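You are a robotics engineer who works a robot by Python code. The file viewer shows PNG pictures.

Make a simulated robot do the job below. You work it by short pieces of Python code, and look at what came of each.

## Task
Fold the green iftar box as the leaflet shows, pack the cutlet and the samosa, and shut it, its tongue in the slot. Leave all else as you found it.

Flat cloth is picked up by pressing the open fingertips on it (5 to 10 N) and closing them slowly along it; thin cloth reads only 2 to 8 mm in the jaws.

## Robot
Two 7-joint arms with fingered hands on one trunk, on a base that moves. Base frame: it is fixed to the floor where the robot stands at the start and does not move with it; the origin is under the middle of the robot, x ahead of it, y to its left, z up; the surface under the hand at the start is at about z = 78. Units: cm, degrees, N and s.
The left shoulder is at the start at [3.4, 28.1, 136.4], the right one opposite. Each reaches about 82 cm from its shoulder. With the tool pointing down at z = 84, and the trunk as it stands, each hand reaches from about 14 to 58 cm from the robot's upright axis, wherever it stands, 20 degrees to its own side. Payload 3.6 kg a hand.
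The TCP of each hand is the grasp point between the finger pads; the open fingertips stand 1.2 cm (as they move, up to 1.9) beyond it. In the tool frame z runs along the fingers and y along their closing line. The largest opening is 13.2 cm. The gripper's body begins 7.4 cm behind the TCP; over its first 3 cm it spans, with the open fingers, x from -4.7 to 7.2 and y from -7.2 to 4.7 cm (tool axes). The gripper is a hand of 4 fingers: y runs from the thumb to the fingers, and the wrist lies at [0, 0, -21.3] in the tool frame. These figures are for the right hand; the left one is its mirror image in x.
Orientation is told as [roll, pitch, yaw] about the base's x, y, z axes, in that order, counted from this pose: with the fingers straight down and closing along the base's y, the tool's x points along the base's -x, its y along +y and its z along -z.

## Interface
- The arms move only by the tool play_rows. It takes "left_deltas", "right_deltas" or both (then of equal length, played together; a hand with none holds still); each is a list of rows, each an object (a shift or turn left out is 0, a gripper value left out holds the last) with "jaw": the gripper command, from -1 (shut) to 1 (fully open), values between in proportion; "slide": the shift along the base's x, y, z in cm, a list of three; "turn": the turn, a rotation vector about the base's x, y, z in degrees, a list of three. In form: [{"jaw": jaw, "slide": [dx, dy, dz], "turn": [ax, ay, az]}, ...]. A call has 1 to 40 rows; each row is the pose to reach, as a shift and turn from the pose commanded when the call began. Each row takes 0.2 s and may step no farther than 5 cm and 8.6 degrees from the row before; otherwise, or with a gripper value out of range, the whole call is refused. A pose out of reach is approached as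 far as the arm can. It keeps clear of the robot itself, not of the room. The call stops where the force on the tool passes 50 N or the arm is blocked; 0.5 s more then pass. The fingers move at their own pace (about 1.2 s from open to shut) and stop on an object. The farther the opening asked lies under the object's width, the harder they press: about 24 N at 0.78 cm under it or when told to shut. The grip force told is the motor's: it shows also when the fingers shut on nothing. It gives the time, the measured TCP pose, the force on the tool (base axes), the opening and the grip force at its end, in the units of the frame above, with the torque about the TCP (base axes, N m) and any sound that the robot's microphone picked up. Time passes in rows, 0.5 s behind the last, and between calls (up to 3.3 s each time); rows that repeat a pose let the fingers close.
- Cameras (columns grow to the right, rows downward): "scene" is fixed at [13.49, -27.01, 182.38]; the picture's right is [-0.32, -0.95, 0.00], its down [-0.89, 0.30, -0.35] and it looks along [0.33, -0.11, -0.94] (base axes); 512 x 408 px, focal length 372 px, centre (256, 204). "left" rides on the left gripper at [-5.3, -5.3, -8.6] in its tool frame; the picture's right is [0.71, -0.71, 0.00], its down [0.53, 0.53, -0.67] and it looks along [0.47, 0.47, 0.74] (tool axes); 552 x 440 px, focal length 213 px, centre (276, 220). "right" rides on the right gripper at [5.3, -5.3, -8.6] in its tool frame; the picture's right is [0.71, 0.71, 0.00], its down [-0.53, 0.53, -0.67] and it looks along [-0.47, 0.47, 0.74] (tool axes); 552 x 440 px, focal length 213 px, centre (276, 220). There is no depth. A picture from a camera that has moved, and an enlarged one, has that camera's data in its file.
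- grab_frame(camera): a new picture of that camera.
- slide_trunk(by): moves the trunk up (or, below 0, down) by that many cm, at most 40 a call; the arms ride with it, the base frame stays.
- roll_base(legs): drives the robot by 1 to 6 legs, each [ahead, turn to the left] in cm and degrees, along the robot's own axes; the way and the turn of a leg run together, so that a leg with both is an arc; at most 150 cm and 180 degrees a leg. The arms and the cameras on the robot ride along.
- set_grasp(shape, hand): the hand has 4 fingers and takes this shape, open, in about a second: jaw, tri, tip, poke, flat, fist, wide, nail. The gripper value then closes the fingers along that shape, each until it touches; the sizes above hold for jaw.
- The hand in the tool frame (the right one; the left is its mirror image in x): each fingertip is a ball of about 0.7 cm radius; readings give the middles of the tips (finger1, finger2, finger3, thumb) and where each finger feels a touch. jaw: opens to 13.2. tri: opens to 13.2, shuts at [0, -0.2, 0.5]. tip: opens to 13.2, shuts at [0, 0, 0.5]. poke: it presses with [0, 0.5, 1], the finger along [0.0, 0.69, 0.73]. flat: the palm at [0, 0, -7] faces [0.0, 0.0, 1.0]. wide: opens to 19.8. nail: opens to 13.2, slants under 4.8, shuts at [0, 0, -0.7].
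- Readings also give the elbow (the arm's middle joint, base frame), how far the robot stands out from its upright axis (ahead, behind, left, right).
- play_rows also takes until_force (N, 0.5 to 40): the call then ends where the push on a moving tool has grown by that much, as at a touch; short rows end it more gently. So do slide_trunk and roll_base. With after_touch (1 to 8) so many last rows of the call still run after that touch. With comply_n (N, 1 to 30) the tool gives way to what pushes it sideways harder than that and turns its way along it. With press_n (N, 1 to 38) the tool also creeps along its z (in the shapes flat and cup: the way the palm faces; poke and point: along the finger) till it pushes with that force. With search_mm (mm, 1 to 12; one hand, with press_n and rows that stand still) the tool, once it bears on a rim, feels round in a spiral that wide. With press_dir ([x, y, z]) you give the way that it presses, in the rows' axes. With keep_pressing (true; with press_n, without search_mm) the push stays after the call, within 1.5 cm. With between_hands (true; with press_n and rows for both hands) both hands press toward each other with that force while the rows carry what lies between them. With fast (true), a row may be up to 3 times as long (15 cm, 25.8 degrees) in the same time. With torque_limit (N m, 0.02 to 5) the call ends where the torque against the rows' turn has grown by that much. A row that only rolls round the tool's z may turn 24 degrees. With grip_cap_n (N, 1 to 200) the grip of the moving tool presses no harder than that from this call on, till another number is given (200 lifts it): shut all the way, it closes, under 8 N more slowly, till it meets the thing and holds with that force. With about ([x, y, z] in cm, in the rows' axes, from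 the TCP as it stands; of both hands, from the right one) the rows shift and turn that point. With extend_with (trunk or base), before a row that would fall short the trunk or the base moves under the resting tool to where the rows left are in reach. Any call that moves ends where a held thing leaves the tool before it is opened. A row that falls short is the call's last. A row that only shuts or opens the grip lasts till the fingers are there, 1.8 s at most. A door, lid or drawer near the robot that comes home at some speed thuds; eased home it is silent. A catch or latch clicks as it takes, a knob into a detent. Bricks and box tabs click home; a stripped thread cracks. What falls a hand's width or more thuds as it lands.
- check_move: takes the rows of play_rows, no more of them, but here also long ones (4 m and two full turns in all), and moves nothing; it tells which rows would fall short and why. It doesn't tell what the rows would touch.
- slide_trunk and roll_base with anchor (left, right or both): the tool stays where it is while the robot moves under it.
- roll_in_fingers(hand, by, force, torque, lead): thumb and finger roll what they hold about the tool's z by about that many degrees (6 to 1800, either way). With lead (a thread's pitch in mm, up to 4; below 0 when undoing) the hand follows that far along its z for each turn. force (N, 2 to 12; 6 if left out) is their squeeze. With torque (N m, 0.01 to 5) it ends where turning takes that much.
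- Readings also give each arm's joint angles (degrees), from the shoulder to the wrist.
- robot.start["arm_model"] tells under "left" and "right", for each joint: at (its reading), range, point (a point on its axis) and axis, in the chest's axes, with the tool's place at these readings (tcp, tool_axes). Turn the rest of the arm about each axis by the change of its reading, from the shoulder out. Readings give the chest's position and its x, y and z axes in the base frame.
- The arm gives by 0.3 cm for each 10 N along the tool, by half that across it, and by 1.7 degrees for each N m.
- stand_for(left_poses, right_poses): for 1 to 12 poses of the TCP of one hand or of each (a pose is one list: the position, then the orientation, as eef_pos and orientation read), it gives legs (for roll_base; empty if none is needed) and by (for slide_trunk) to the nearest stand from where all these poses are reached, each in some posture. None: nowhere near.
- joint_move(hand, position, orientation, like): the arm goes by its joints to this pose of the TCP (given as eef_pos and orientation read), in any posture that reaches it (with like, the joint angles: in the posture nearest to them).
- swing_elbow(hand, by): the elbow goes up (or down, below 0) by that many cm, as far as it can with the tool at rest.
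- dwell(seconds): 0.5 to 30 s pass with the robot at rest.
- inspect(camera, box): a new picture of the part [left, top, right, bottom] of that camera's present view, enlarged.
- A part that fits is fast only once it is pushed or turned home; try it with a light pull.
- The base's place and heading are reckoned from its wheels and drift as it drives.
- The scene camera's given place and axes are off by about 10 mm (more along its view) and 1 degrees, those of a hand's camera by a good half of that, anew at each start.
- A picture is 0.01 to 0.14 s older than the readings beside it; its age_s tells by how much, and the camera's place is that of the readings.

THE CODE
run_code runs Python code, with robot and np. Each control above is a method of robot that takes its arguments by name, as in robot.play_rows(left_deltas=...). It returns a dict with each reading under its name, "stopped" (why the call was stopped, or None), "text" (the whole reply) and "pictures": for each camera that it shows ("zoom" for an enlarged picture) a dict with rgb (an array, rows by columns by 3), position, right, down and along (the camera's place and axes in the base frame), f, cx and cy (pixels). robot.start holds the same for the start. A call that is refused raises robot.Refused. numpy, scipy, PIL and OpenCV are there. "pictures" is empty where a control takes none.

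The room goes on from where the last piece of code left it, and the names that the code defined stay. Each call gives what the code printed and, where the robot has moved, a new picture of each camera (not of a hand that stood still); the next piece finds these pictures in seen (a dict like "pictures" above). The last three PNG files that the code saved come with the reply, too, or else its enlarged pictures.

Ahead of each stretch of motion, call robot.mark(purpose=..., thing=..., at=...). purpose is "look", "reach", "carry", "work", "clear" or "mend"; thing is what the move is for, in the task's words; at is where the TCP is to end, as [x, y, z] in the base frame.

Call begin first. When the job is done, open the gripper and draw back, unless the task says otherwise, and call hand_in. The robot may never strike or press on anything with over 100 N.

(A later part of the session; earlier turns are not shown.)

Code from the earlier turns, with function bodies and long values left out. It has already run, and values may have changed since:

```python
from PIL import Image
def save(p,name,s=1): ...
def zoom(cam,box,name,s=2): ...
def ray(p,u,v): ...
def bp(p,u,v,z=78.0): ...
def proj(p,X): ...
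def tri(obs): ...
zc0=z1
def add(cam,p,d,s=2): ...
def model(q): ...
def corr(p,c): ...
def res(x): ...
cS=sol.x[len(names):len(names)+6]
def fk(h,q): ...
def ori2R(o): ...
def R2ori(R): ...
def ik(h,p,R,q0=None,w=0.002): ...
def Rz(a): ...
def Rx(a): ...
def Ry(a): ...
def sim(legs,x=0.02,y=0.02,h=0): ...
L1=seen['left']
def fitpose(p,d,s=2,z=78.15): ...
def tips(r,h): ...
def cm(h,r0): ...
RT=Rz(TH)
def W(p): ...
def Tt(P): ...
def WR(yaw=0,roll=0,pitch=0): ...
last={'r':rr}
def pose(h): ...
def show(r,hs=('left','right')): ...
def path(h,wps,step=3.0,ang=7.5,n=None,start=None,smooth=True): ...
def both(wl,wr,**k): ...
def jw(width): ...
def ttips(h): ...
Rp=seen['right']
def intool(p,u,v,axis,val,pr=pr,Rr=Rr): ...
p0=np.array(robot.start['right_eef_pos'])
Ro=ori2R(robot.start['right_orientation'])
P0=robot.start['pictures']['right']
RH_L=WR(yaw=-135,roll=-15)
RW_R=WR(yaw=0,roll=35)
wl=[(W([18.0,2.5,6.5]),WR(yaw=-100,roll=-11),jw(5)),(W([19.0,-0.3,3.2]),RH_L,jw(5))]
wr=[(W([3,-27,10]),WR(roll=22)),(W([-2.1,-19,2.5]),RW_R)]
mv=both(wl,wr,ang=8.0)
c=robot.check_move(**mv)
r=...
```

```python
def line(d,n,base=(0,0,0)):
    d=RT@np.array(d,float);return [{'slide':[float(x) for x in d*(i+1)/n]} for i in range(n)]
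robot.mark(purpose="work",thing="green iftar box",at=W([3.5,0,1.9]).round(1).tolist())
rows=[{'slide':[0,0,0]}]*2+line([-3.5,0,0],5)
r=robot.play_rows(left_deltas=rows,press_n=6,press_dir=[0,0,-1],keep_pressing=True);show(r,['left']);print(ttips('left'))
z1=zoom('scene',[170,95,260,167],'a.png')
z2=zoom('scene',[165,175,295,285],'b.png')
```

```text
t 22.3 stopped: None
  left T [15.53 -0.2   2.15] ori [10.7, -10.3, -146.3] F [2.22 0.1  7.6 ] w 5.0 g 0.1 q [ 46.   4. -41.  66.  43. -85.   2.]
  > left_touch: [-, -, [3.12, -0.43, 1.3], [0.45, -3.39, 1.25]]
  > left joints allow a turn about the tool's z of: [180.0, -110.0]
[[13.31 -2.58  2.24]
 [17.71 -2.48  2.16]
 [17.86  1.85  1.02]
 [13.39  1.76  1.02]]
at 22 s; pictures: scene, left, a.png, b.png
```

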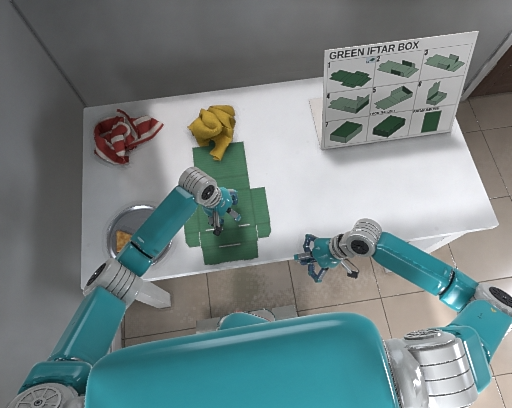

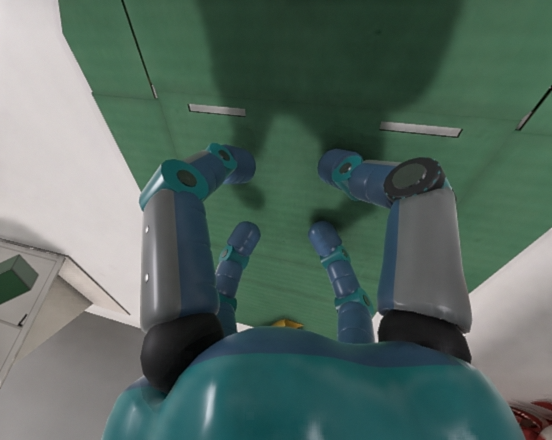

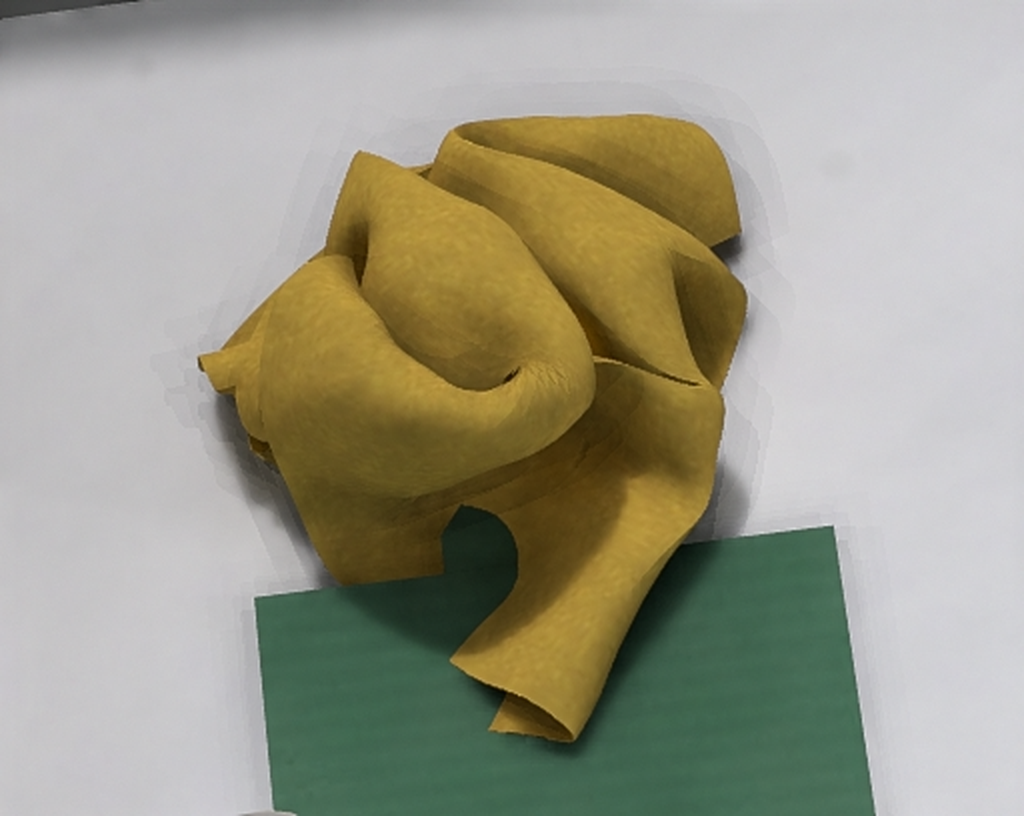

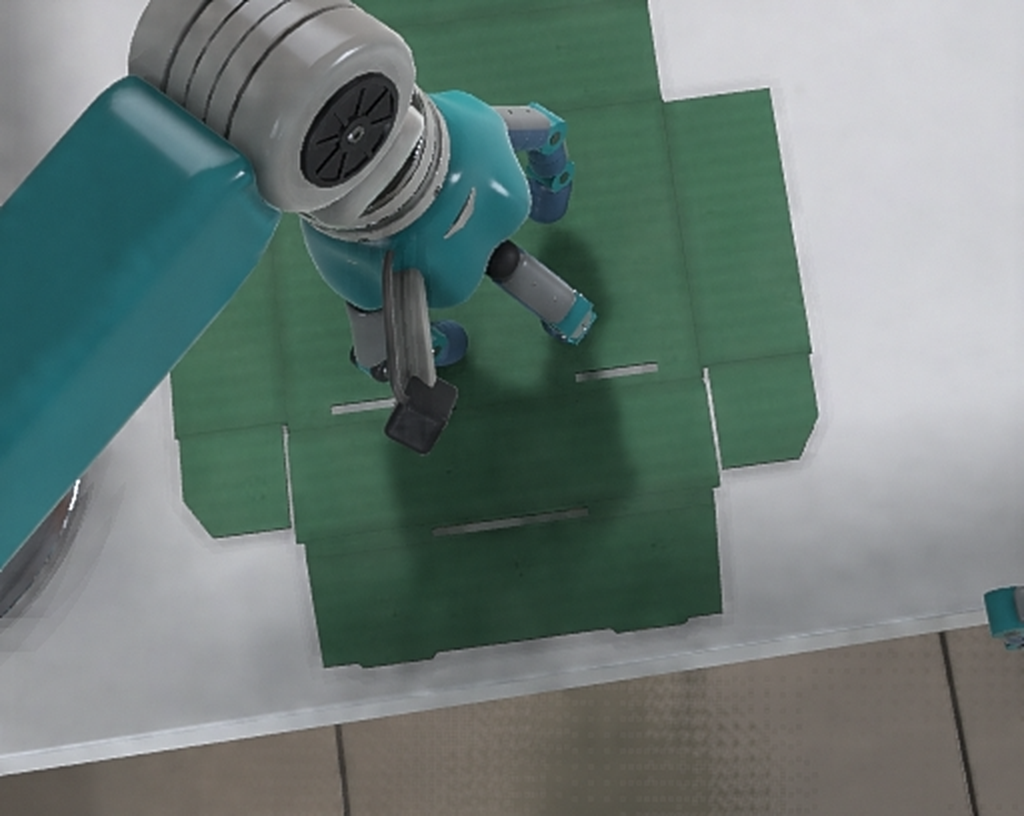

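```python
r=robot.play_rows(left_deltas=line([-2.5,0,0],6),press_n=6,press_dir=[0,0,-1],keep_pressing=True);show(r,['left']);print(ttips('left'))
z1=zoom('scene',[170,95,260,167],'a.png')
z2=zoom('scene',[165,175,295,285],'b.png')
z3=zoom('left',[230,270,350,366],'c.png')
```

```text
t 24.1 stopped: None
  left T [12.98 -0.2   2.04] ori [10.4, -10.4, -146.3] F [1.73 1.64 6.4 ] w 4.89 g 0.0 q [ 42.   6. -42.  74.  42. -87.   6.]
  > left_touch: [-, -, -, [0.39, -3.19, 1.2]]
  > left joints allow a turn about the tool's z of: [190.0, -90.0]
[[10.76 -2.58  2.13]
 [15.16 -2.48  2.03]
 [15.31  1.85  0.9 ]
 [10.93  1.74  1.  ]]
at 24 s; pictures: scene, left, a.png, b.png, c.png
```

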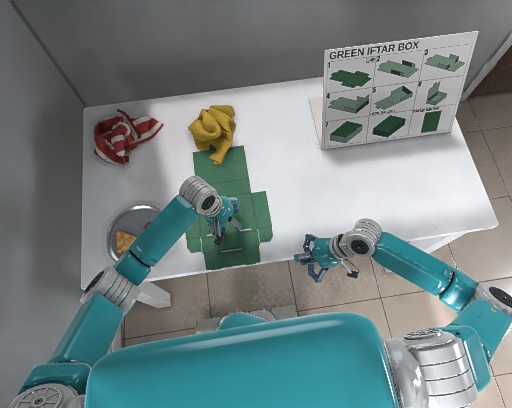

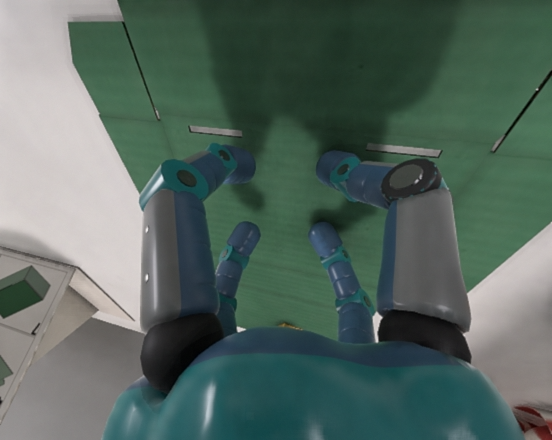

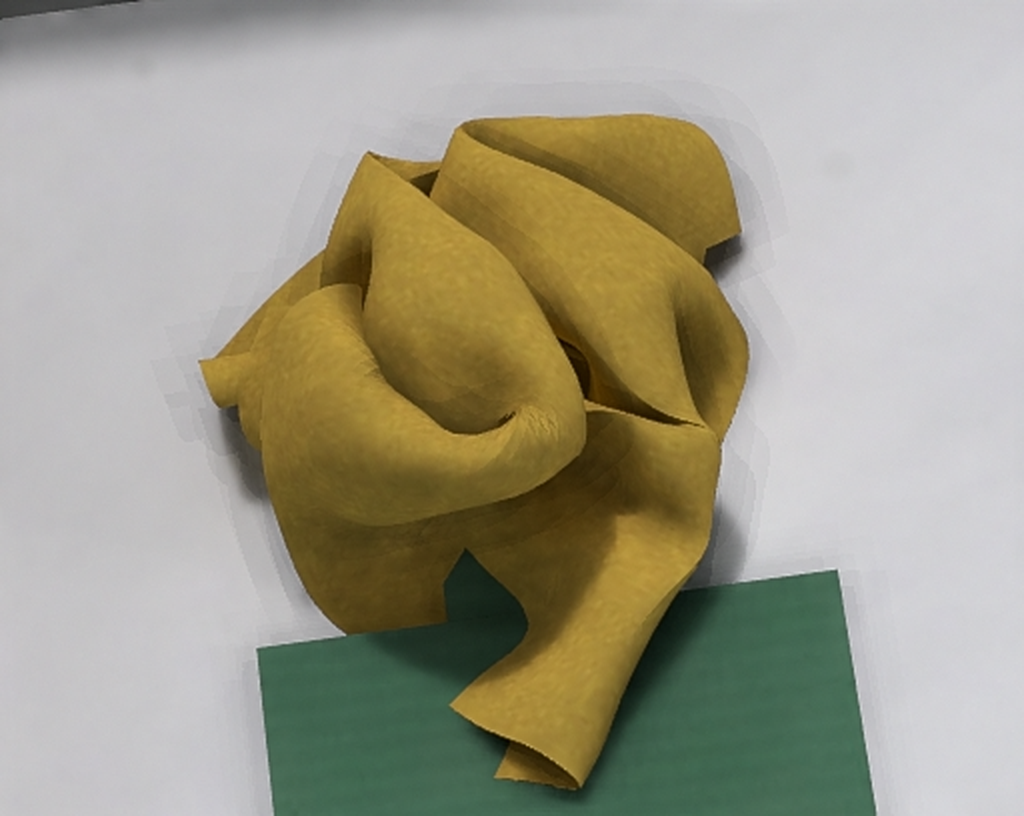

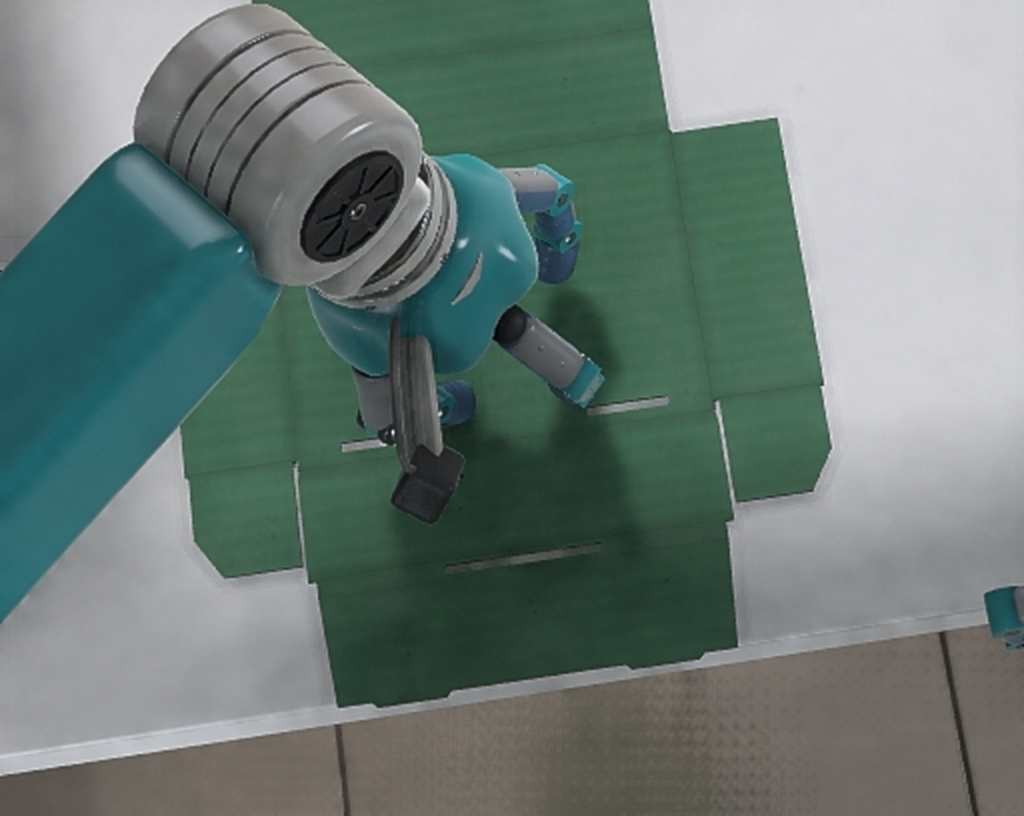

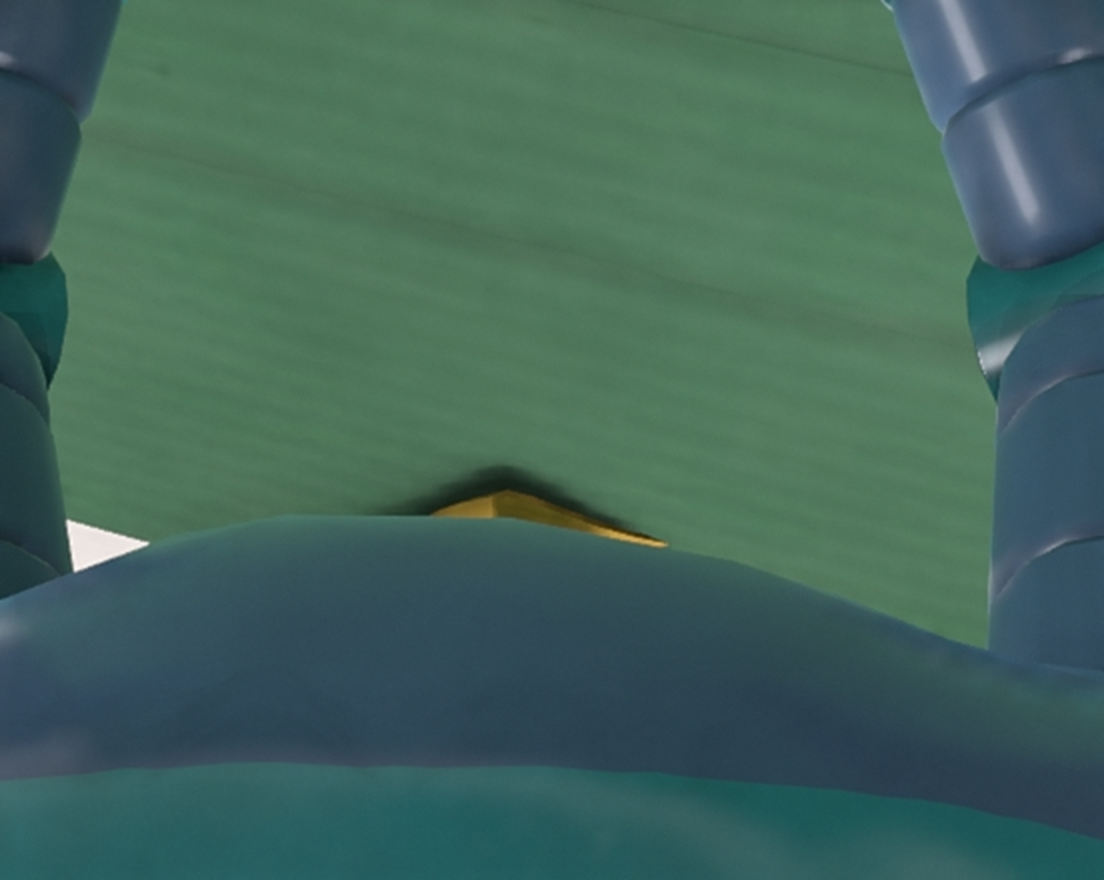

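```python
robot.mark(purpose="mend",thing="green iftar box",at=W([17.5,0,1.4]).round(1).tolist())
RV_L=WR(yaw=-135)
rows=path('left',[(W([13.3,-0.2,3.2]),WR(yaw=-135,roll=-11),jw(5)),(W([16.3,0,3.3]),WR(yaw=-135,roll=-2),jw(12)),(W([17.5,0,2.6]),RV_L,jw(12)),(W([17.5,0,1.7]),RV_L,jw(12))],step=1.2,ang=4)
print(len(rows),robot.check_move(left_deltas=rows)['text'].split('\n')[0])
r=robot.play_rows(left_deltas=rows);show(r,['left']);print(ttips('left'))
robot.mark(purpose="work",thing="green iftar box",at=W([14.5,0,1.4]).round(1).tolist())
r=robot.play_rows(left_deltas=[{'slide':[0,0,0]}]*4+line([-3,0,0],6),press_n=5,press_dir=[0,0,-1],keep_pressing=True);show(r,['left']);print(ttips('left'))
z1=zoom('scene',[165,95,275,183],'a.png')
z2=zoom('scene',[165,175,295,285],'b.png')
```

```text
6 every row is in reach
t 25.8 stopped: None
  left T [17.32 -0.08  1.46] ori [0.3, -0.3, -145.4] F [ 0.42  0.48 -1.1 ] w 11.94 g 0.2 q [ 56.  -2. -45.  48.  39. -87.   3.]
  > left joints allow a turn about the tool's z of: [180.0, -100.0]
[[12.62 -4.83  1.06]
 [22.1  -4.84  1.02]
 [22.07  4.53  0.96]
 [12.61  4.67  0.93]]
t 28.1 stopped: None
  left T [14.42 -0.15  1.29] ori [0.1, 0.0, -145.4] F [1.31 0.04 5.6 ] w 11.95 g 0.0 q [ 51.  -0. -47.  60.  37. -92.   8.]
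  > left_touch: [[-6.95, -0.15, 1.11], -, [7.11, 0.02, 1.05], [0.05, -6.69, 1.09]]
  > left joints allow a turn about the tool's z of: [190.0, -90.0]
[[ 9.71 -4.89  0.85]
 [19.19 -4.9   0.82]
 [19.22  4.54  0.78]
 [ 9.68  4.55  0.74]]
at 29 s; pictures: scene, left, a.png, b.png
```

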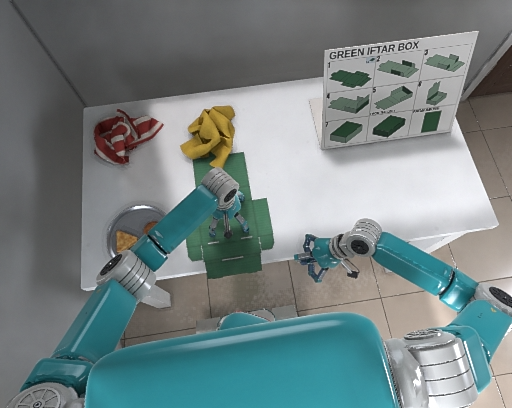

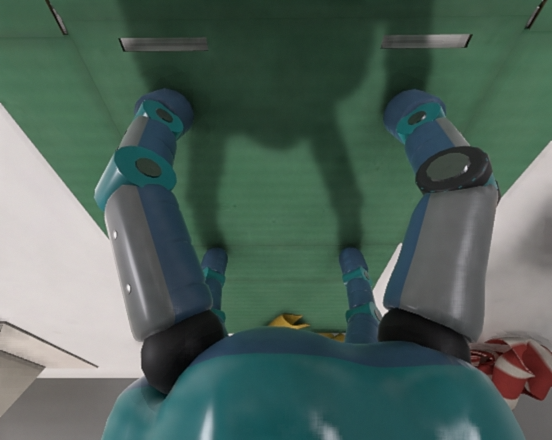

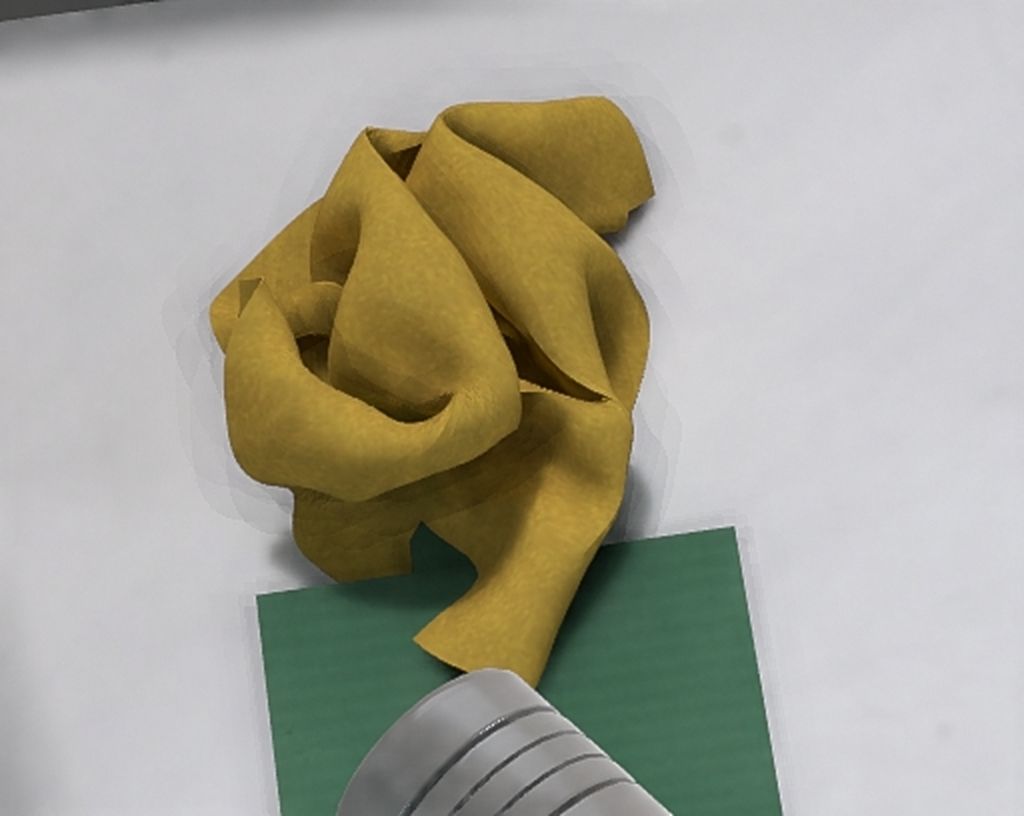

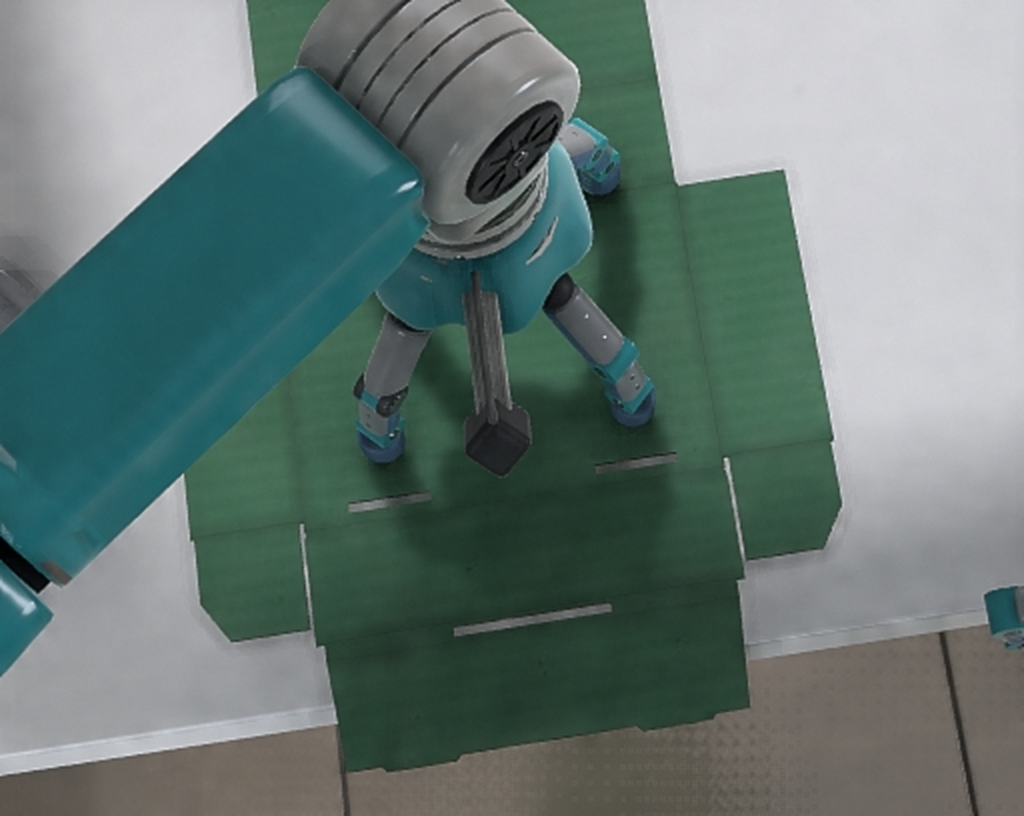

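```python
import cv2
z1=zoom('scene',[178,120,263,188],'a.png')
def ymask(p):
    h=cv2.cvtColor(p['rgb'],cv2.COLOR_RGB2HSV);return (h[...,0]>14)&(h[...,0]<32)&(h[...,1]>120)&(h[...,2]>50)
def clothc(p):
    m=ymask(p);vv,uu=np.nonzero(m)
    P=np.array([Tt(bp(corr(p,cS),u,v,80)) for u,v in zip(uu[::7],vv[::7])]);P=P[P[:,0]>15]
    return P.mean(0),P.min(0),P.max(0)
print(clothc(zc0));print(clothc(robot.inspect(camera='scene',box=[165,95,275,183])['pictures']['zoom']))
z3=zoom('right',[180,220,330,340],'b.png')
```

```text
(array([45.41,  0.88,  2.  ]), array([34.45, -6.34,  2.  ]), array([53.17,  9.01,  2.  ]))
(array([42.18,  1.94,  2.  ]), array([29.78, -6.26,  2.  ]), array([52.84, 12.22,  2.  ]))
at 29 s; pictures: a.png, b.png
```

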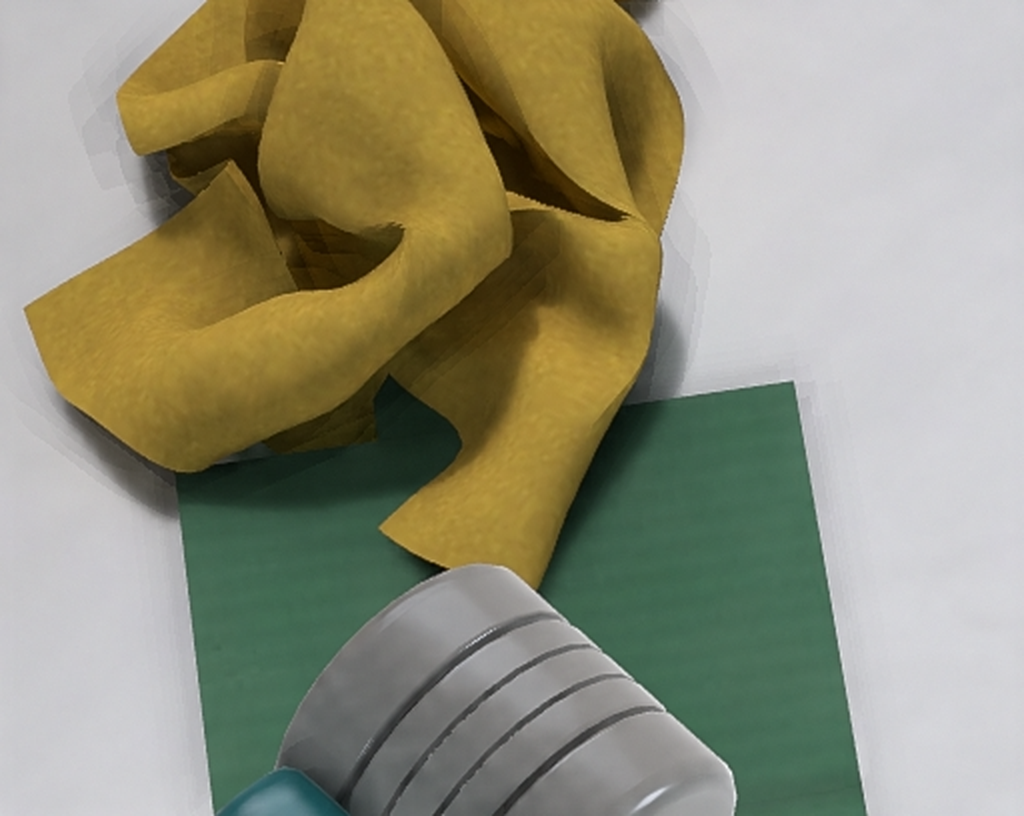

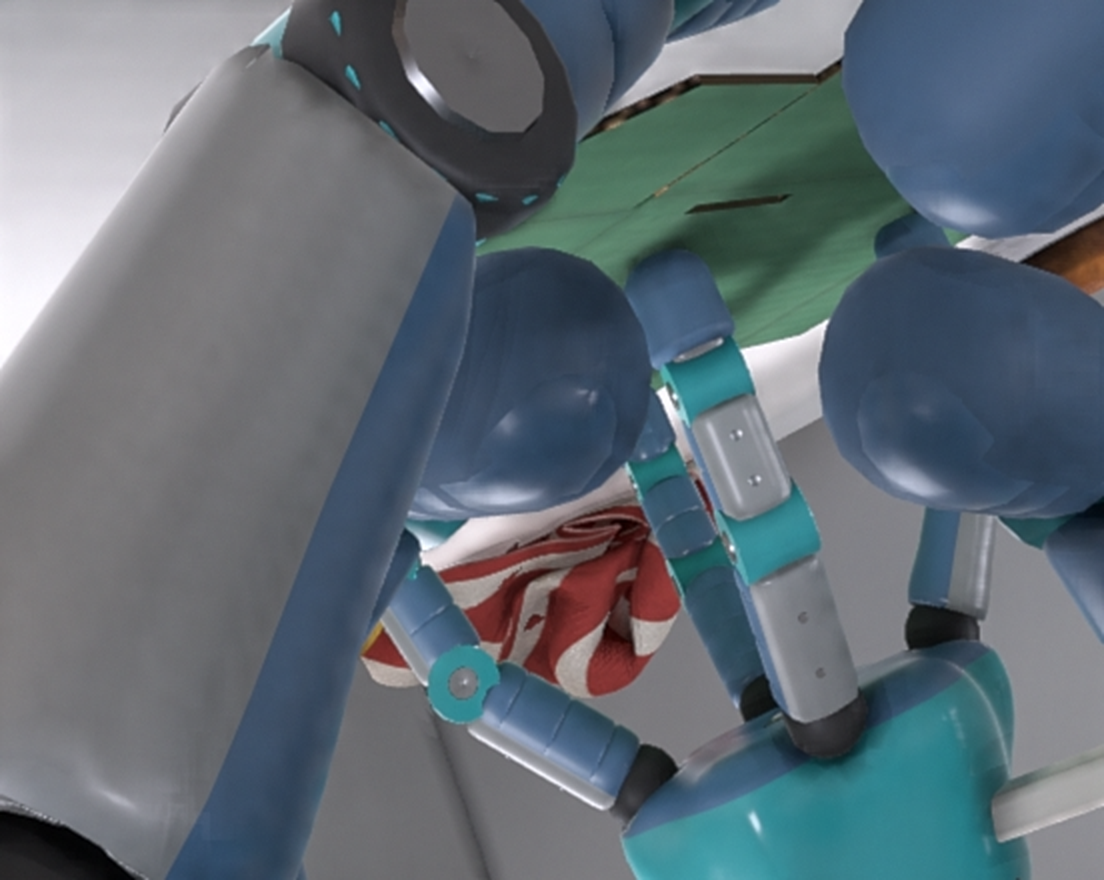

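```python
from PIL import ImageDraw
im=Image.fromarray(L1['rgb']).resize((1104,880));d=ImageDraw.Draw(im)
for z in (50,65,78,90):
    for rad,col in((8,'red'),(11,'yellow')):
        pts=[tuple(proj(L1,[5.45+rad*np.cos(a),-22.7+rad*np.sin(a),z])*2) for a in np.linspace(0,2*np.pi,50)]
        d.line(pts,fill=col,width=1)
im.save('a.png')
def ikT(h,pT,R,dfw=0,q0=None,dz=0):
    r=last['r'];C=np.array(last['chest'][0])+RT@[dfw,0,dz];A=np.array(last['chest'][1]).T
    return ik(h,(W(pT)-C)@A,A.T@R,q0 if q0 is not None else r[h+'_joint angles'])
last['chest']=(r['chest position'],r['chest axes'])
for dfw in (12,14):
  for p,R in [([37.5,2.5,1.8],WR(yaw=45)),([37.5,2.5,1.8],WR(yaw=45,pitch=-10,roll=5)),([37.5,2.5,2.5],WR(yaw=45,pitch=-15,roll=8)),([44,1,9],WR(yaw=45,pitch=-25,roll=10)),([44,1,4],WR(yaw=45,pitch=-30,roll=12))]:
    q,e=ikT('right',p,R,dfw);print(dfw,p,np.round(q),round(e,2))
```

```text
12 [37.5, 2.5, 1.8] [ 76. -10. -75.  11.  80. -64. -99.] 3.26
12 [37.5, 2.5, 1.8] [ 73. -11. -62.  11.  63. -59. -98.] 0.63
12 [37.5, 2.5, 2.5] [ 67.  -2. -59.  34.  52. -62. -88.] 0.01
12 [44, 1, 9] [ 72.   2. -58.  35.  51. -57. -90.] 0.01
12 [44, 1, 4] [ 67.   0. -61.  31.  47. -46. -89.] 0.01
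14 [37.5, 2.5, 1.8] [ 75. -11. -71.  11.  75. -67. -98.] 2.1
14 [37.5, 2.5, 1.8] [ 68.  -5. -59.  29.  54. -66. -89.] 0.01
14 [37.5, 2.5, 2.5] [ 63.   2. -61.  46.  49. -65. -81.] 0.0
14 [44, 1, 9] [ 68.   6. -60.  47.  48. -61. -83.] 0.0
14 [44, 1, 4] [ 63.   5. -62.  44.  41. -50. -81.] 0.0
at 29 s; pictures: a.png
```

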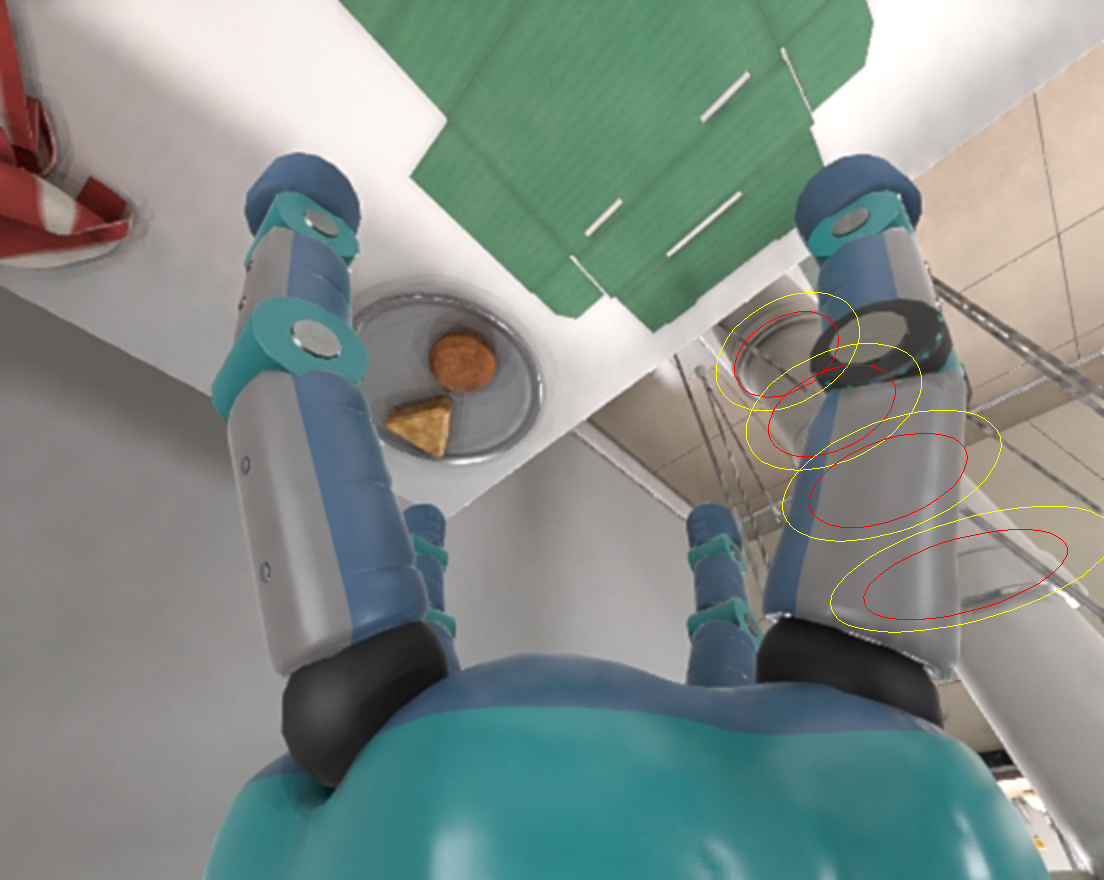

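```python
robot.mark(purpose="mend",thing="yellow cloth on the lid",at=W([22,-17,12]).round(1).tolist())
rows=path('right',[(W([1,-22,8]),WR(yaw=15,roll=24)),(W([8,-26,12]),WR(yaw=35,roll=6,pitch=-4))])
r=robot.play_rows(right_deltas=rows);show(r)
r=robot.set_grasp(shape="jaw",hand="right")
r=robot.roll_base(legs=[[12,10]],anchor="left");show(r);print(r['robot x, y, heading'],r['chest position'])
last['chest']=(r['chest position'],r['chest axes'])
z1=zoom('scene',[165,95,275,183],'a.png')
```

```text
t 31.0 stopped: None
  left T [14.28 -0.04  1.26] ori [0.4, 0.2, -145.3] F [-1.22 -1.14  4.5 ] w 11.93 g 0.0 q [ 51.  -0. -47.  60.  37. -92.   8.]
  right T [  8.23 -25.96  12.08] ori [2.4, -6.6, 24.7] F [-0.3  -0.05  0.1 ] w 0.02 g 0.1 q [ 40.  57. -45. 117.  68. -89. -66.]
  > left_touch: [-, -, [7.11, -0.04, 1.14], -]
  > right joints allow a turn about the tool's z of: [250.0, -110.0]
t 35.5 stopped: None
  left T [14.8   0.26  1.21] ori [0.0, 0.0, -145.0] F [-1.19  0.39  4.2 ] w 11.97 g 0.1 q [  41.   -5.  -58.   79.   32. -100.   16.]
  right T [ 24.64 -17.17  12.08] ori [2.5, -6.5, 35.2] F [-0.01 -0.51  0.5 ] w 13.11 g 0.0 q [ 40.  56. -46. 117.  67. -89. -65.]
  > left_touch: [[-6.7, -0.01, 1.07], [0.03, 6.9, 1.12], [6.94, 0.12, 1.16], [-0.06, -6.97, 1.17]]
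[17.54, -24.8, 0.3] [17.99, -24.8, 121.0]
at 36 s; pictures: scene, right, left, a.png
```

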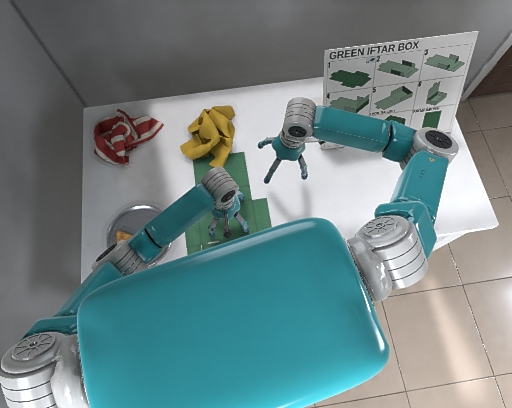

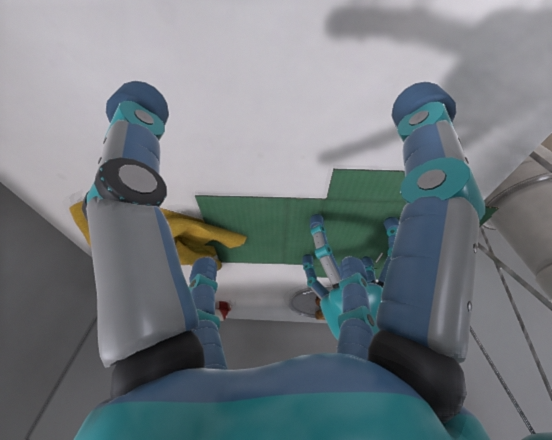

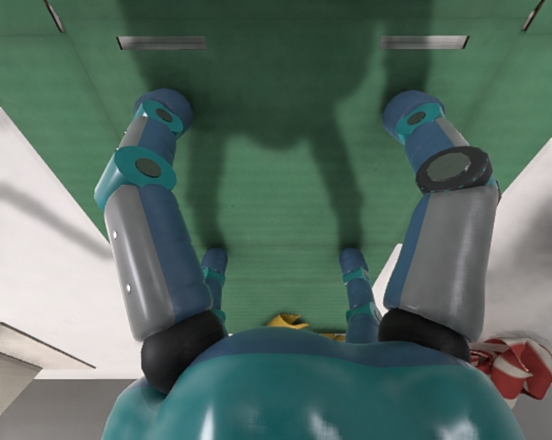

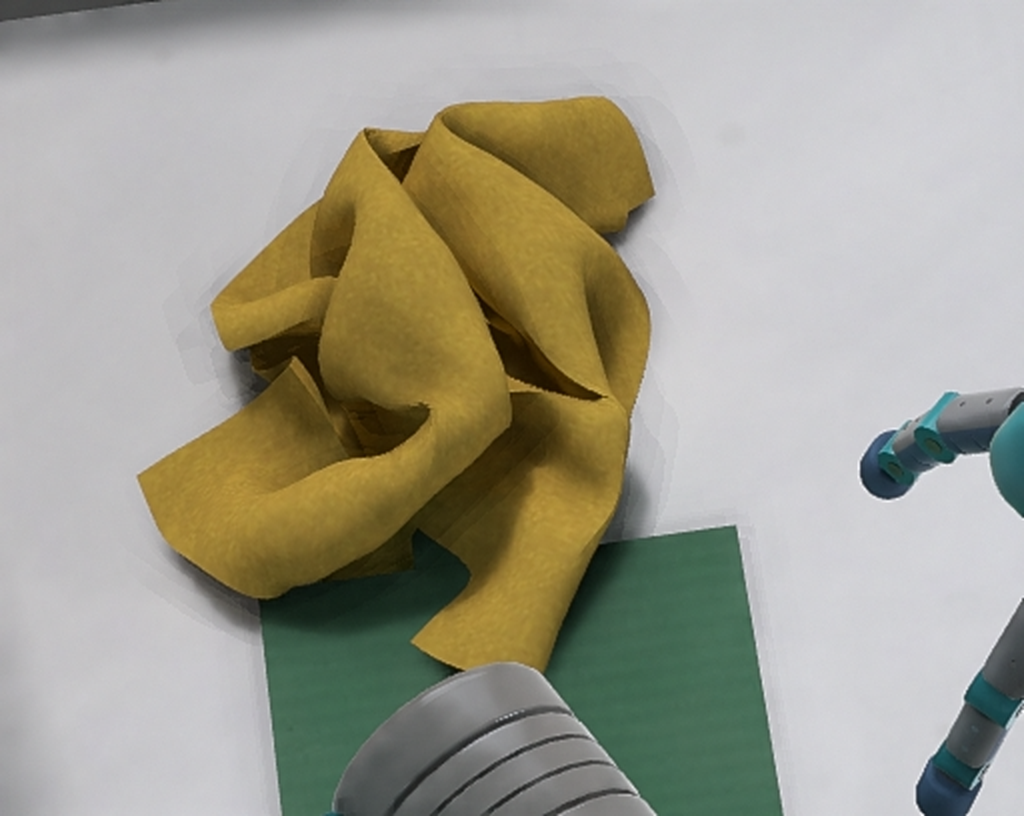

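```python
zc=zoom('right',[60,170,280,290],'a.png')
print(Tt(bp(seen['right'],195,196,78.15)),Tt(bp(seen['right'],327,198,78.15)),Tt(bp(seen['right'],246,240,79)))
RC=WR(yaw=45,pitch=-6,roll=3)
rows=path('right',[(W([33,-5,11]),RC),(W([37.5,2.5,8]),RC),(W([37.5,2.5,2.9]),RC)])
print(robot.check_move(right_deltas=rows)['text'])
RC2=WR(yaw=45,pitch=-25,roll=10)
print(robot.check_move(right_deltas=path('right',[(W([37.5,2.5,9]),RC),(W([44.5,1,10]),RC2),(W([44.5,1,4]),RC2)]))['text'])
```

```text
[35.17 -7.42  0.15] [18.72 -7.96  0.15] [29.34  0.31  1.  ]
every row is in reach
right fingertips at the last pose, as now bent (base frame): [[68.1, -36.5, 79.5], [69.8, -26.4, 80.1], [79.8, -28.3, 81.1], [78.1, -38.4, 80.6]]
every row is in reach
right fingertips at the last pose, as now bent (base frame): [[75.7, -39.3, 78.5], [76.6, -29.2, 80.1], [85.8, -30.9, 84.4], [84.8, -41.0, 82.8]]
at 36 s; pictures: scene, a.png
```

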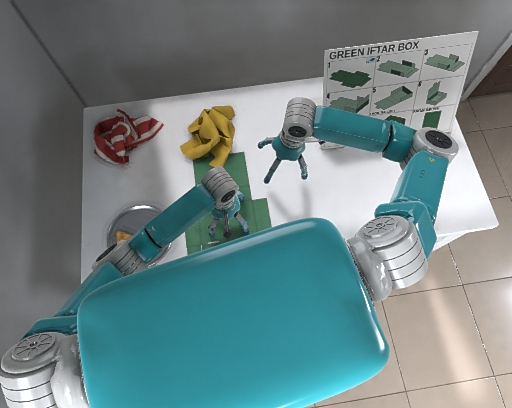

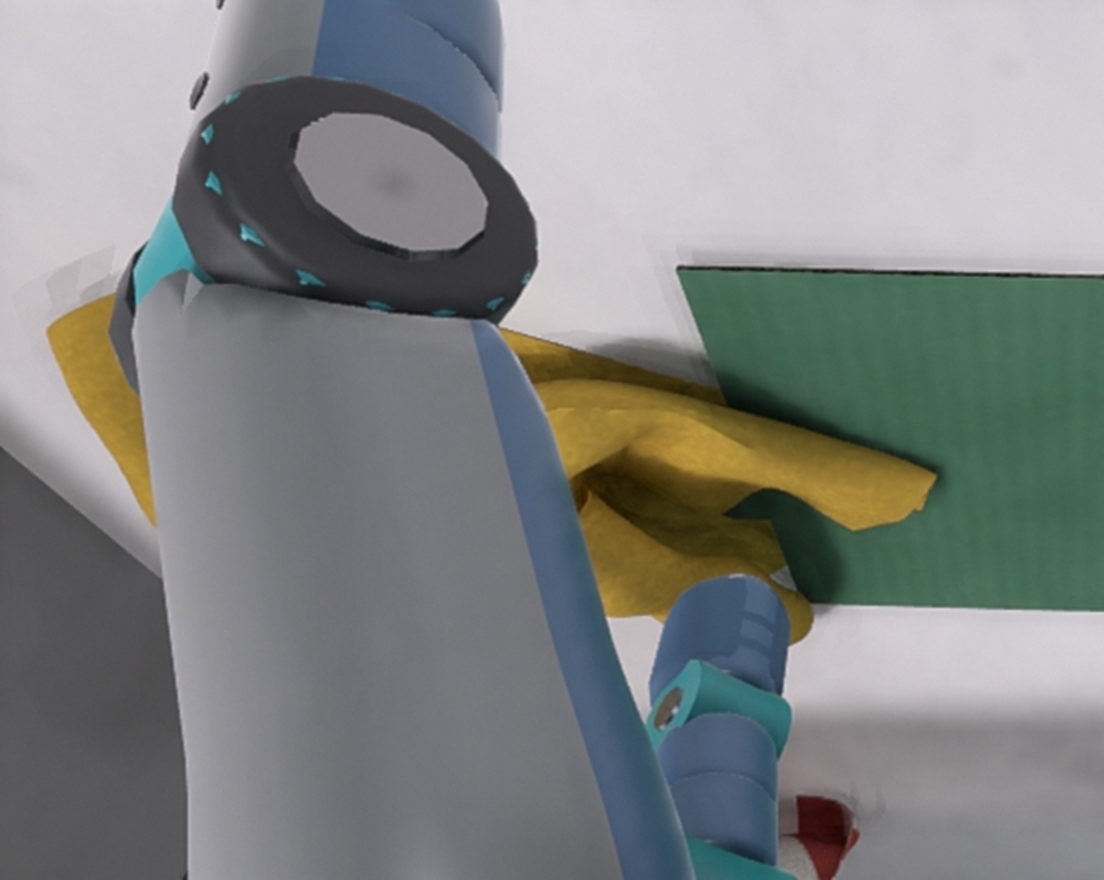

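```python
robot.mark(purpose="mend",thing="yellow cloth on the lid",at=W([38,2.5,2.2]).round(1).tolist())
rows=path('right',[(W([33,-5,11]),RC),(W([38,2.5,8]),RC),(W([38,2.5,2.9]),RC)])
b=rows[-1]
for i in range(1,8): rows.append({'slide':[b['slide'][0],b['slide'][1],b['slide'][2]-0.6*min(1,i/6)],'turn':b['turn'],'jaw':-1})
r=robot.play_rows(right_deltas=rows,grip_cap_n=12);show(r);print(ttips('right'))
```

```text
t 39.4 stopped: None
  left T [14.81  0.24  1.22] ori [0.0, -0.1, -145.0] F [-0.72  0.58  5.3 ] w 12.04 g 0.1 q [  41.   -5.  -57.   79.   32. -100.   16.]
  right T [37.99  2.5   2.14] ori [-2.3, -6.2, 34.9] F [ 0.08 -1.    1.6 ] w 9.31 g 0.1 q [ 63.  11. -58.  46.  56. -75. -81.]
  > left_touch: [[-6.98, -0.06, 1.19], -, [7.02, -0.07, 1.04], [-0.02, -6.65, 1.11]]
  > right joints allow a turn about the tool's z of: [270.0, -90.0]
[[34.45 -1.03  1.04]
 [34.31  6.15  1.3 ]
 [41.41  5.97  2.21]
 [41.85 -1.31  1.79]]
at 40 s; pictures: scene, right
```

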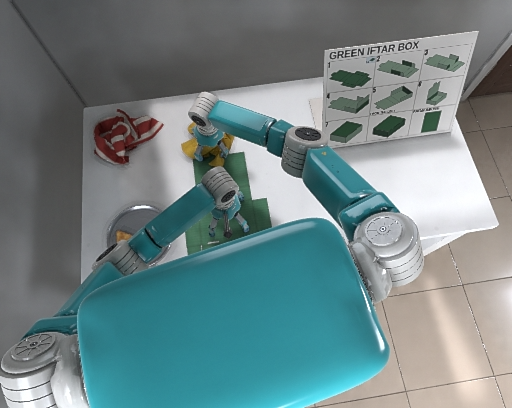

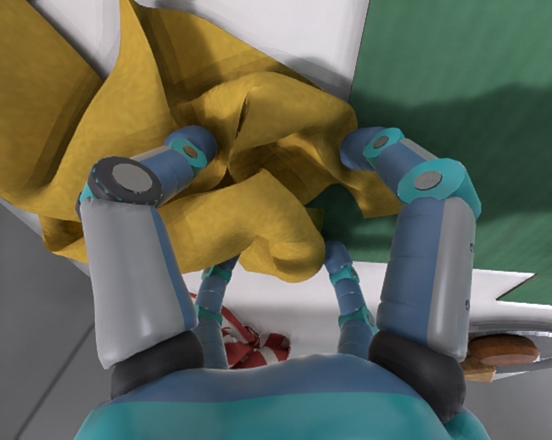

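```python
r=robot.play_rows(right_deltas=[{'jaw':-1}]);show(r,['right']);print(ttips('right'))
robot.mark(purpose="mend",thing="yellow cloth on the lid",at=W([44.5,1.2,6]).round(1).tolist())
rows=path('right',[(W([40.5,2.2,3.2]),WR(yaw=45,pitch=-13,roll=6)),(W([44.5,1.2,6]),RC2)],step=1.0,ang=3)
r=robot.play_rows(right_deltas=rows);show(r)
z1=zoom('scene',[165,95,275,183],'a.png')
```

```text
t 44.5 stopped: None
  right T [38.07  2.61  2.39] ori [-2.3, -6.2, 35.0] F [ 0.17 -0.38  4.1 ] w 0.0 g 11.9 q [ 63.  11. -58.  46.  56. -75. -81.]
  > left_mean force: [1.2, 0.12, 5.49]
  > left_touch: [[-6.78, 0.05, 1.19], -, [7.04, 0.06, 1.19], [-0.02, -7.04, 1.07]]
  > right_mean force: [-0.26, 0.1, 3.43]
  > right joints allow a turn about the tool's z of: [270.0, -90.0]
[[36.51  1.02  1.98]
 [37.75  3.09  1.3 ]
 [38.74  3.28  1.39]
 [38.83  1.88  1.64]]
t 46.9 stopped: None
  left T [14.81  0.26  1.18] ori [0.2, 0.0, -145.1] F [ 1.17 -0.29  4.8 ] w 11.83 g 0.0 q [  41.   -5.  -58.   80.   32. -100.   16.]
  right T [44.19  1.16  5.8 ] ori [-11.5, -24.1, 39.4] F [-1.27  0.28 -0.2 ] w 0.0 g 11.9 q [ 60.  20. -59.  60.  44. -62. -76.]
  > left_touch: [-, [-0.03, 7.02, 1.09], [6.97, -0.15, 1.14], [-0.04, -7.05, 1.16]]
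  > right joints allow a turn about the tool's z of: [260.0, -110.0]
at 48 s; pictures: scene, right, a.png
```

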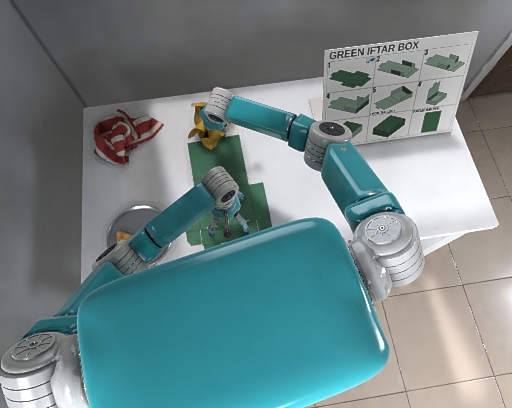

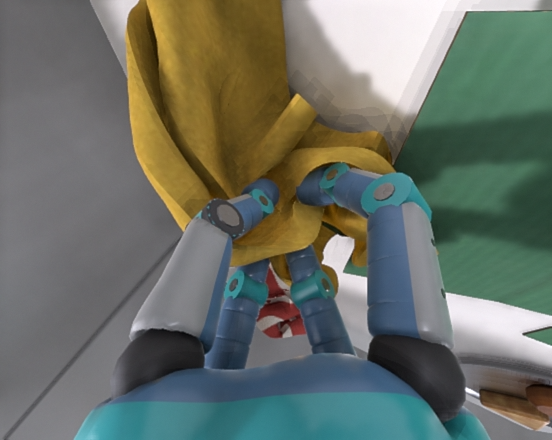

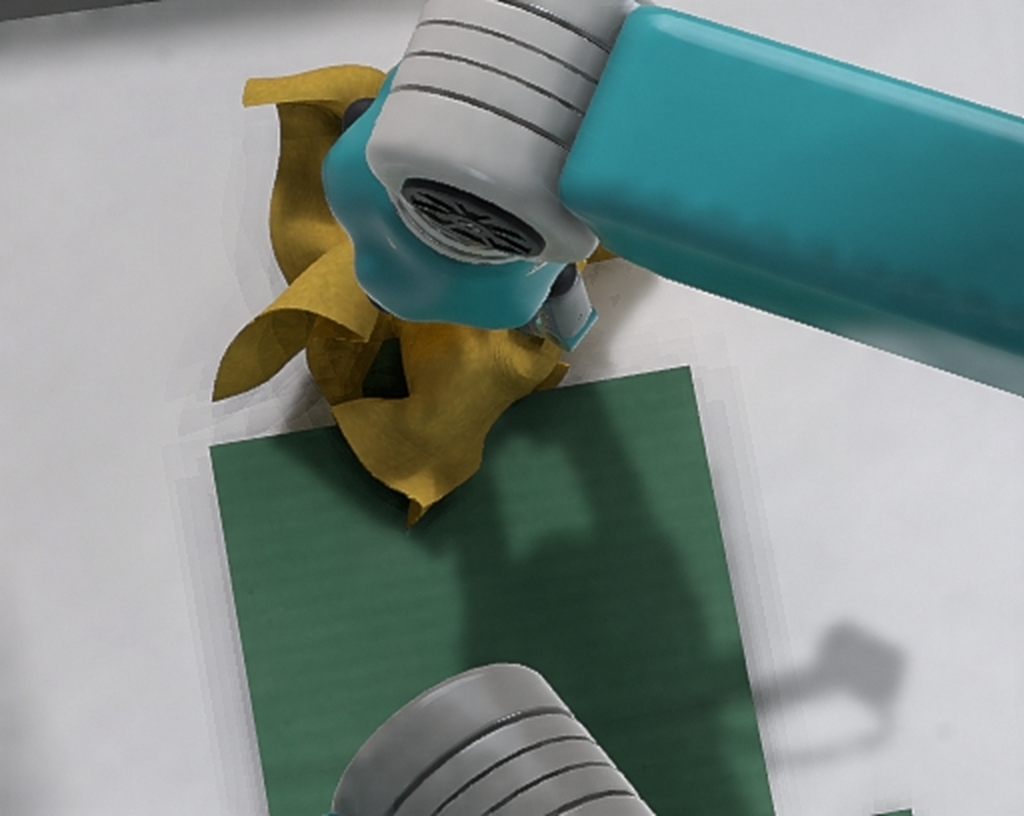

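```python
zc=zoom('right',[240,90,460,300],'a.png')
z1=zoom('scene',[180,105,265,173],'b.png')
g=robot.grab_frame(camera='left');save(g['pictures']['left'],'c.png',2)
print(ttips('right'),Tt(bp(seen['right'],467,11,78.15)),Tt(bp(seen['right'],343,271,78.15)))
S=corr(seen['scene'],cS)
za=corr(z1,cS)
```

```text
[[42.98 -0.25  4.83]
 [44.22  1.71  4.86]
 [45.11  1.97  5.15]
 [45.19  0.55  5.25]] [39.52 -6.36  0.15] [38.65 14.47  0.15]
at 49 s; pictures: a.png, b.png, c.png
```

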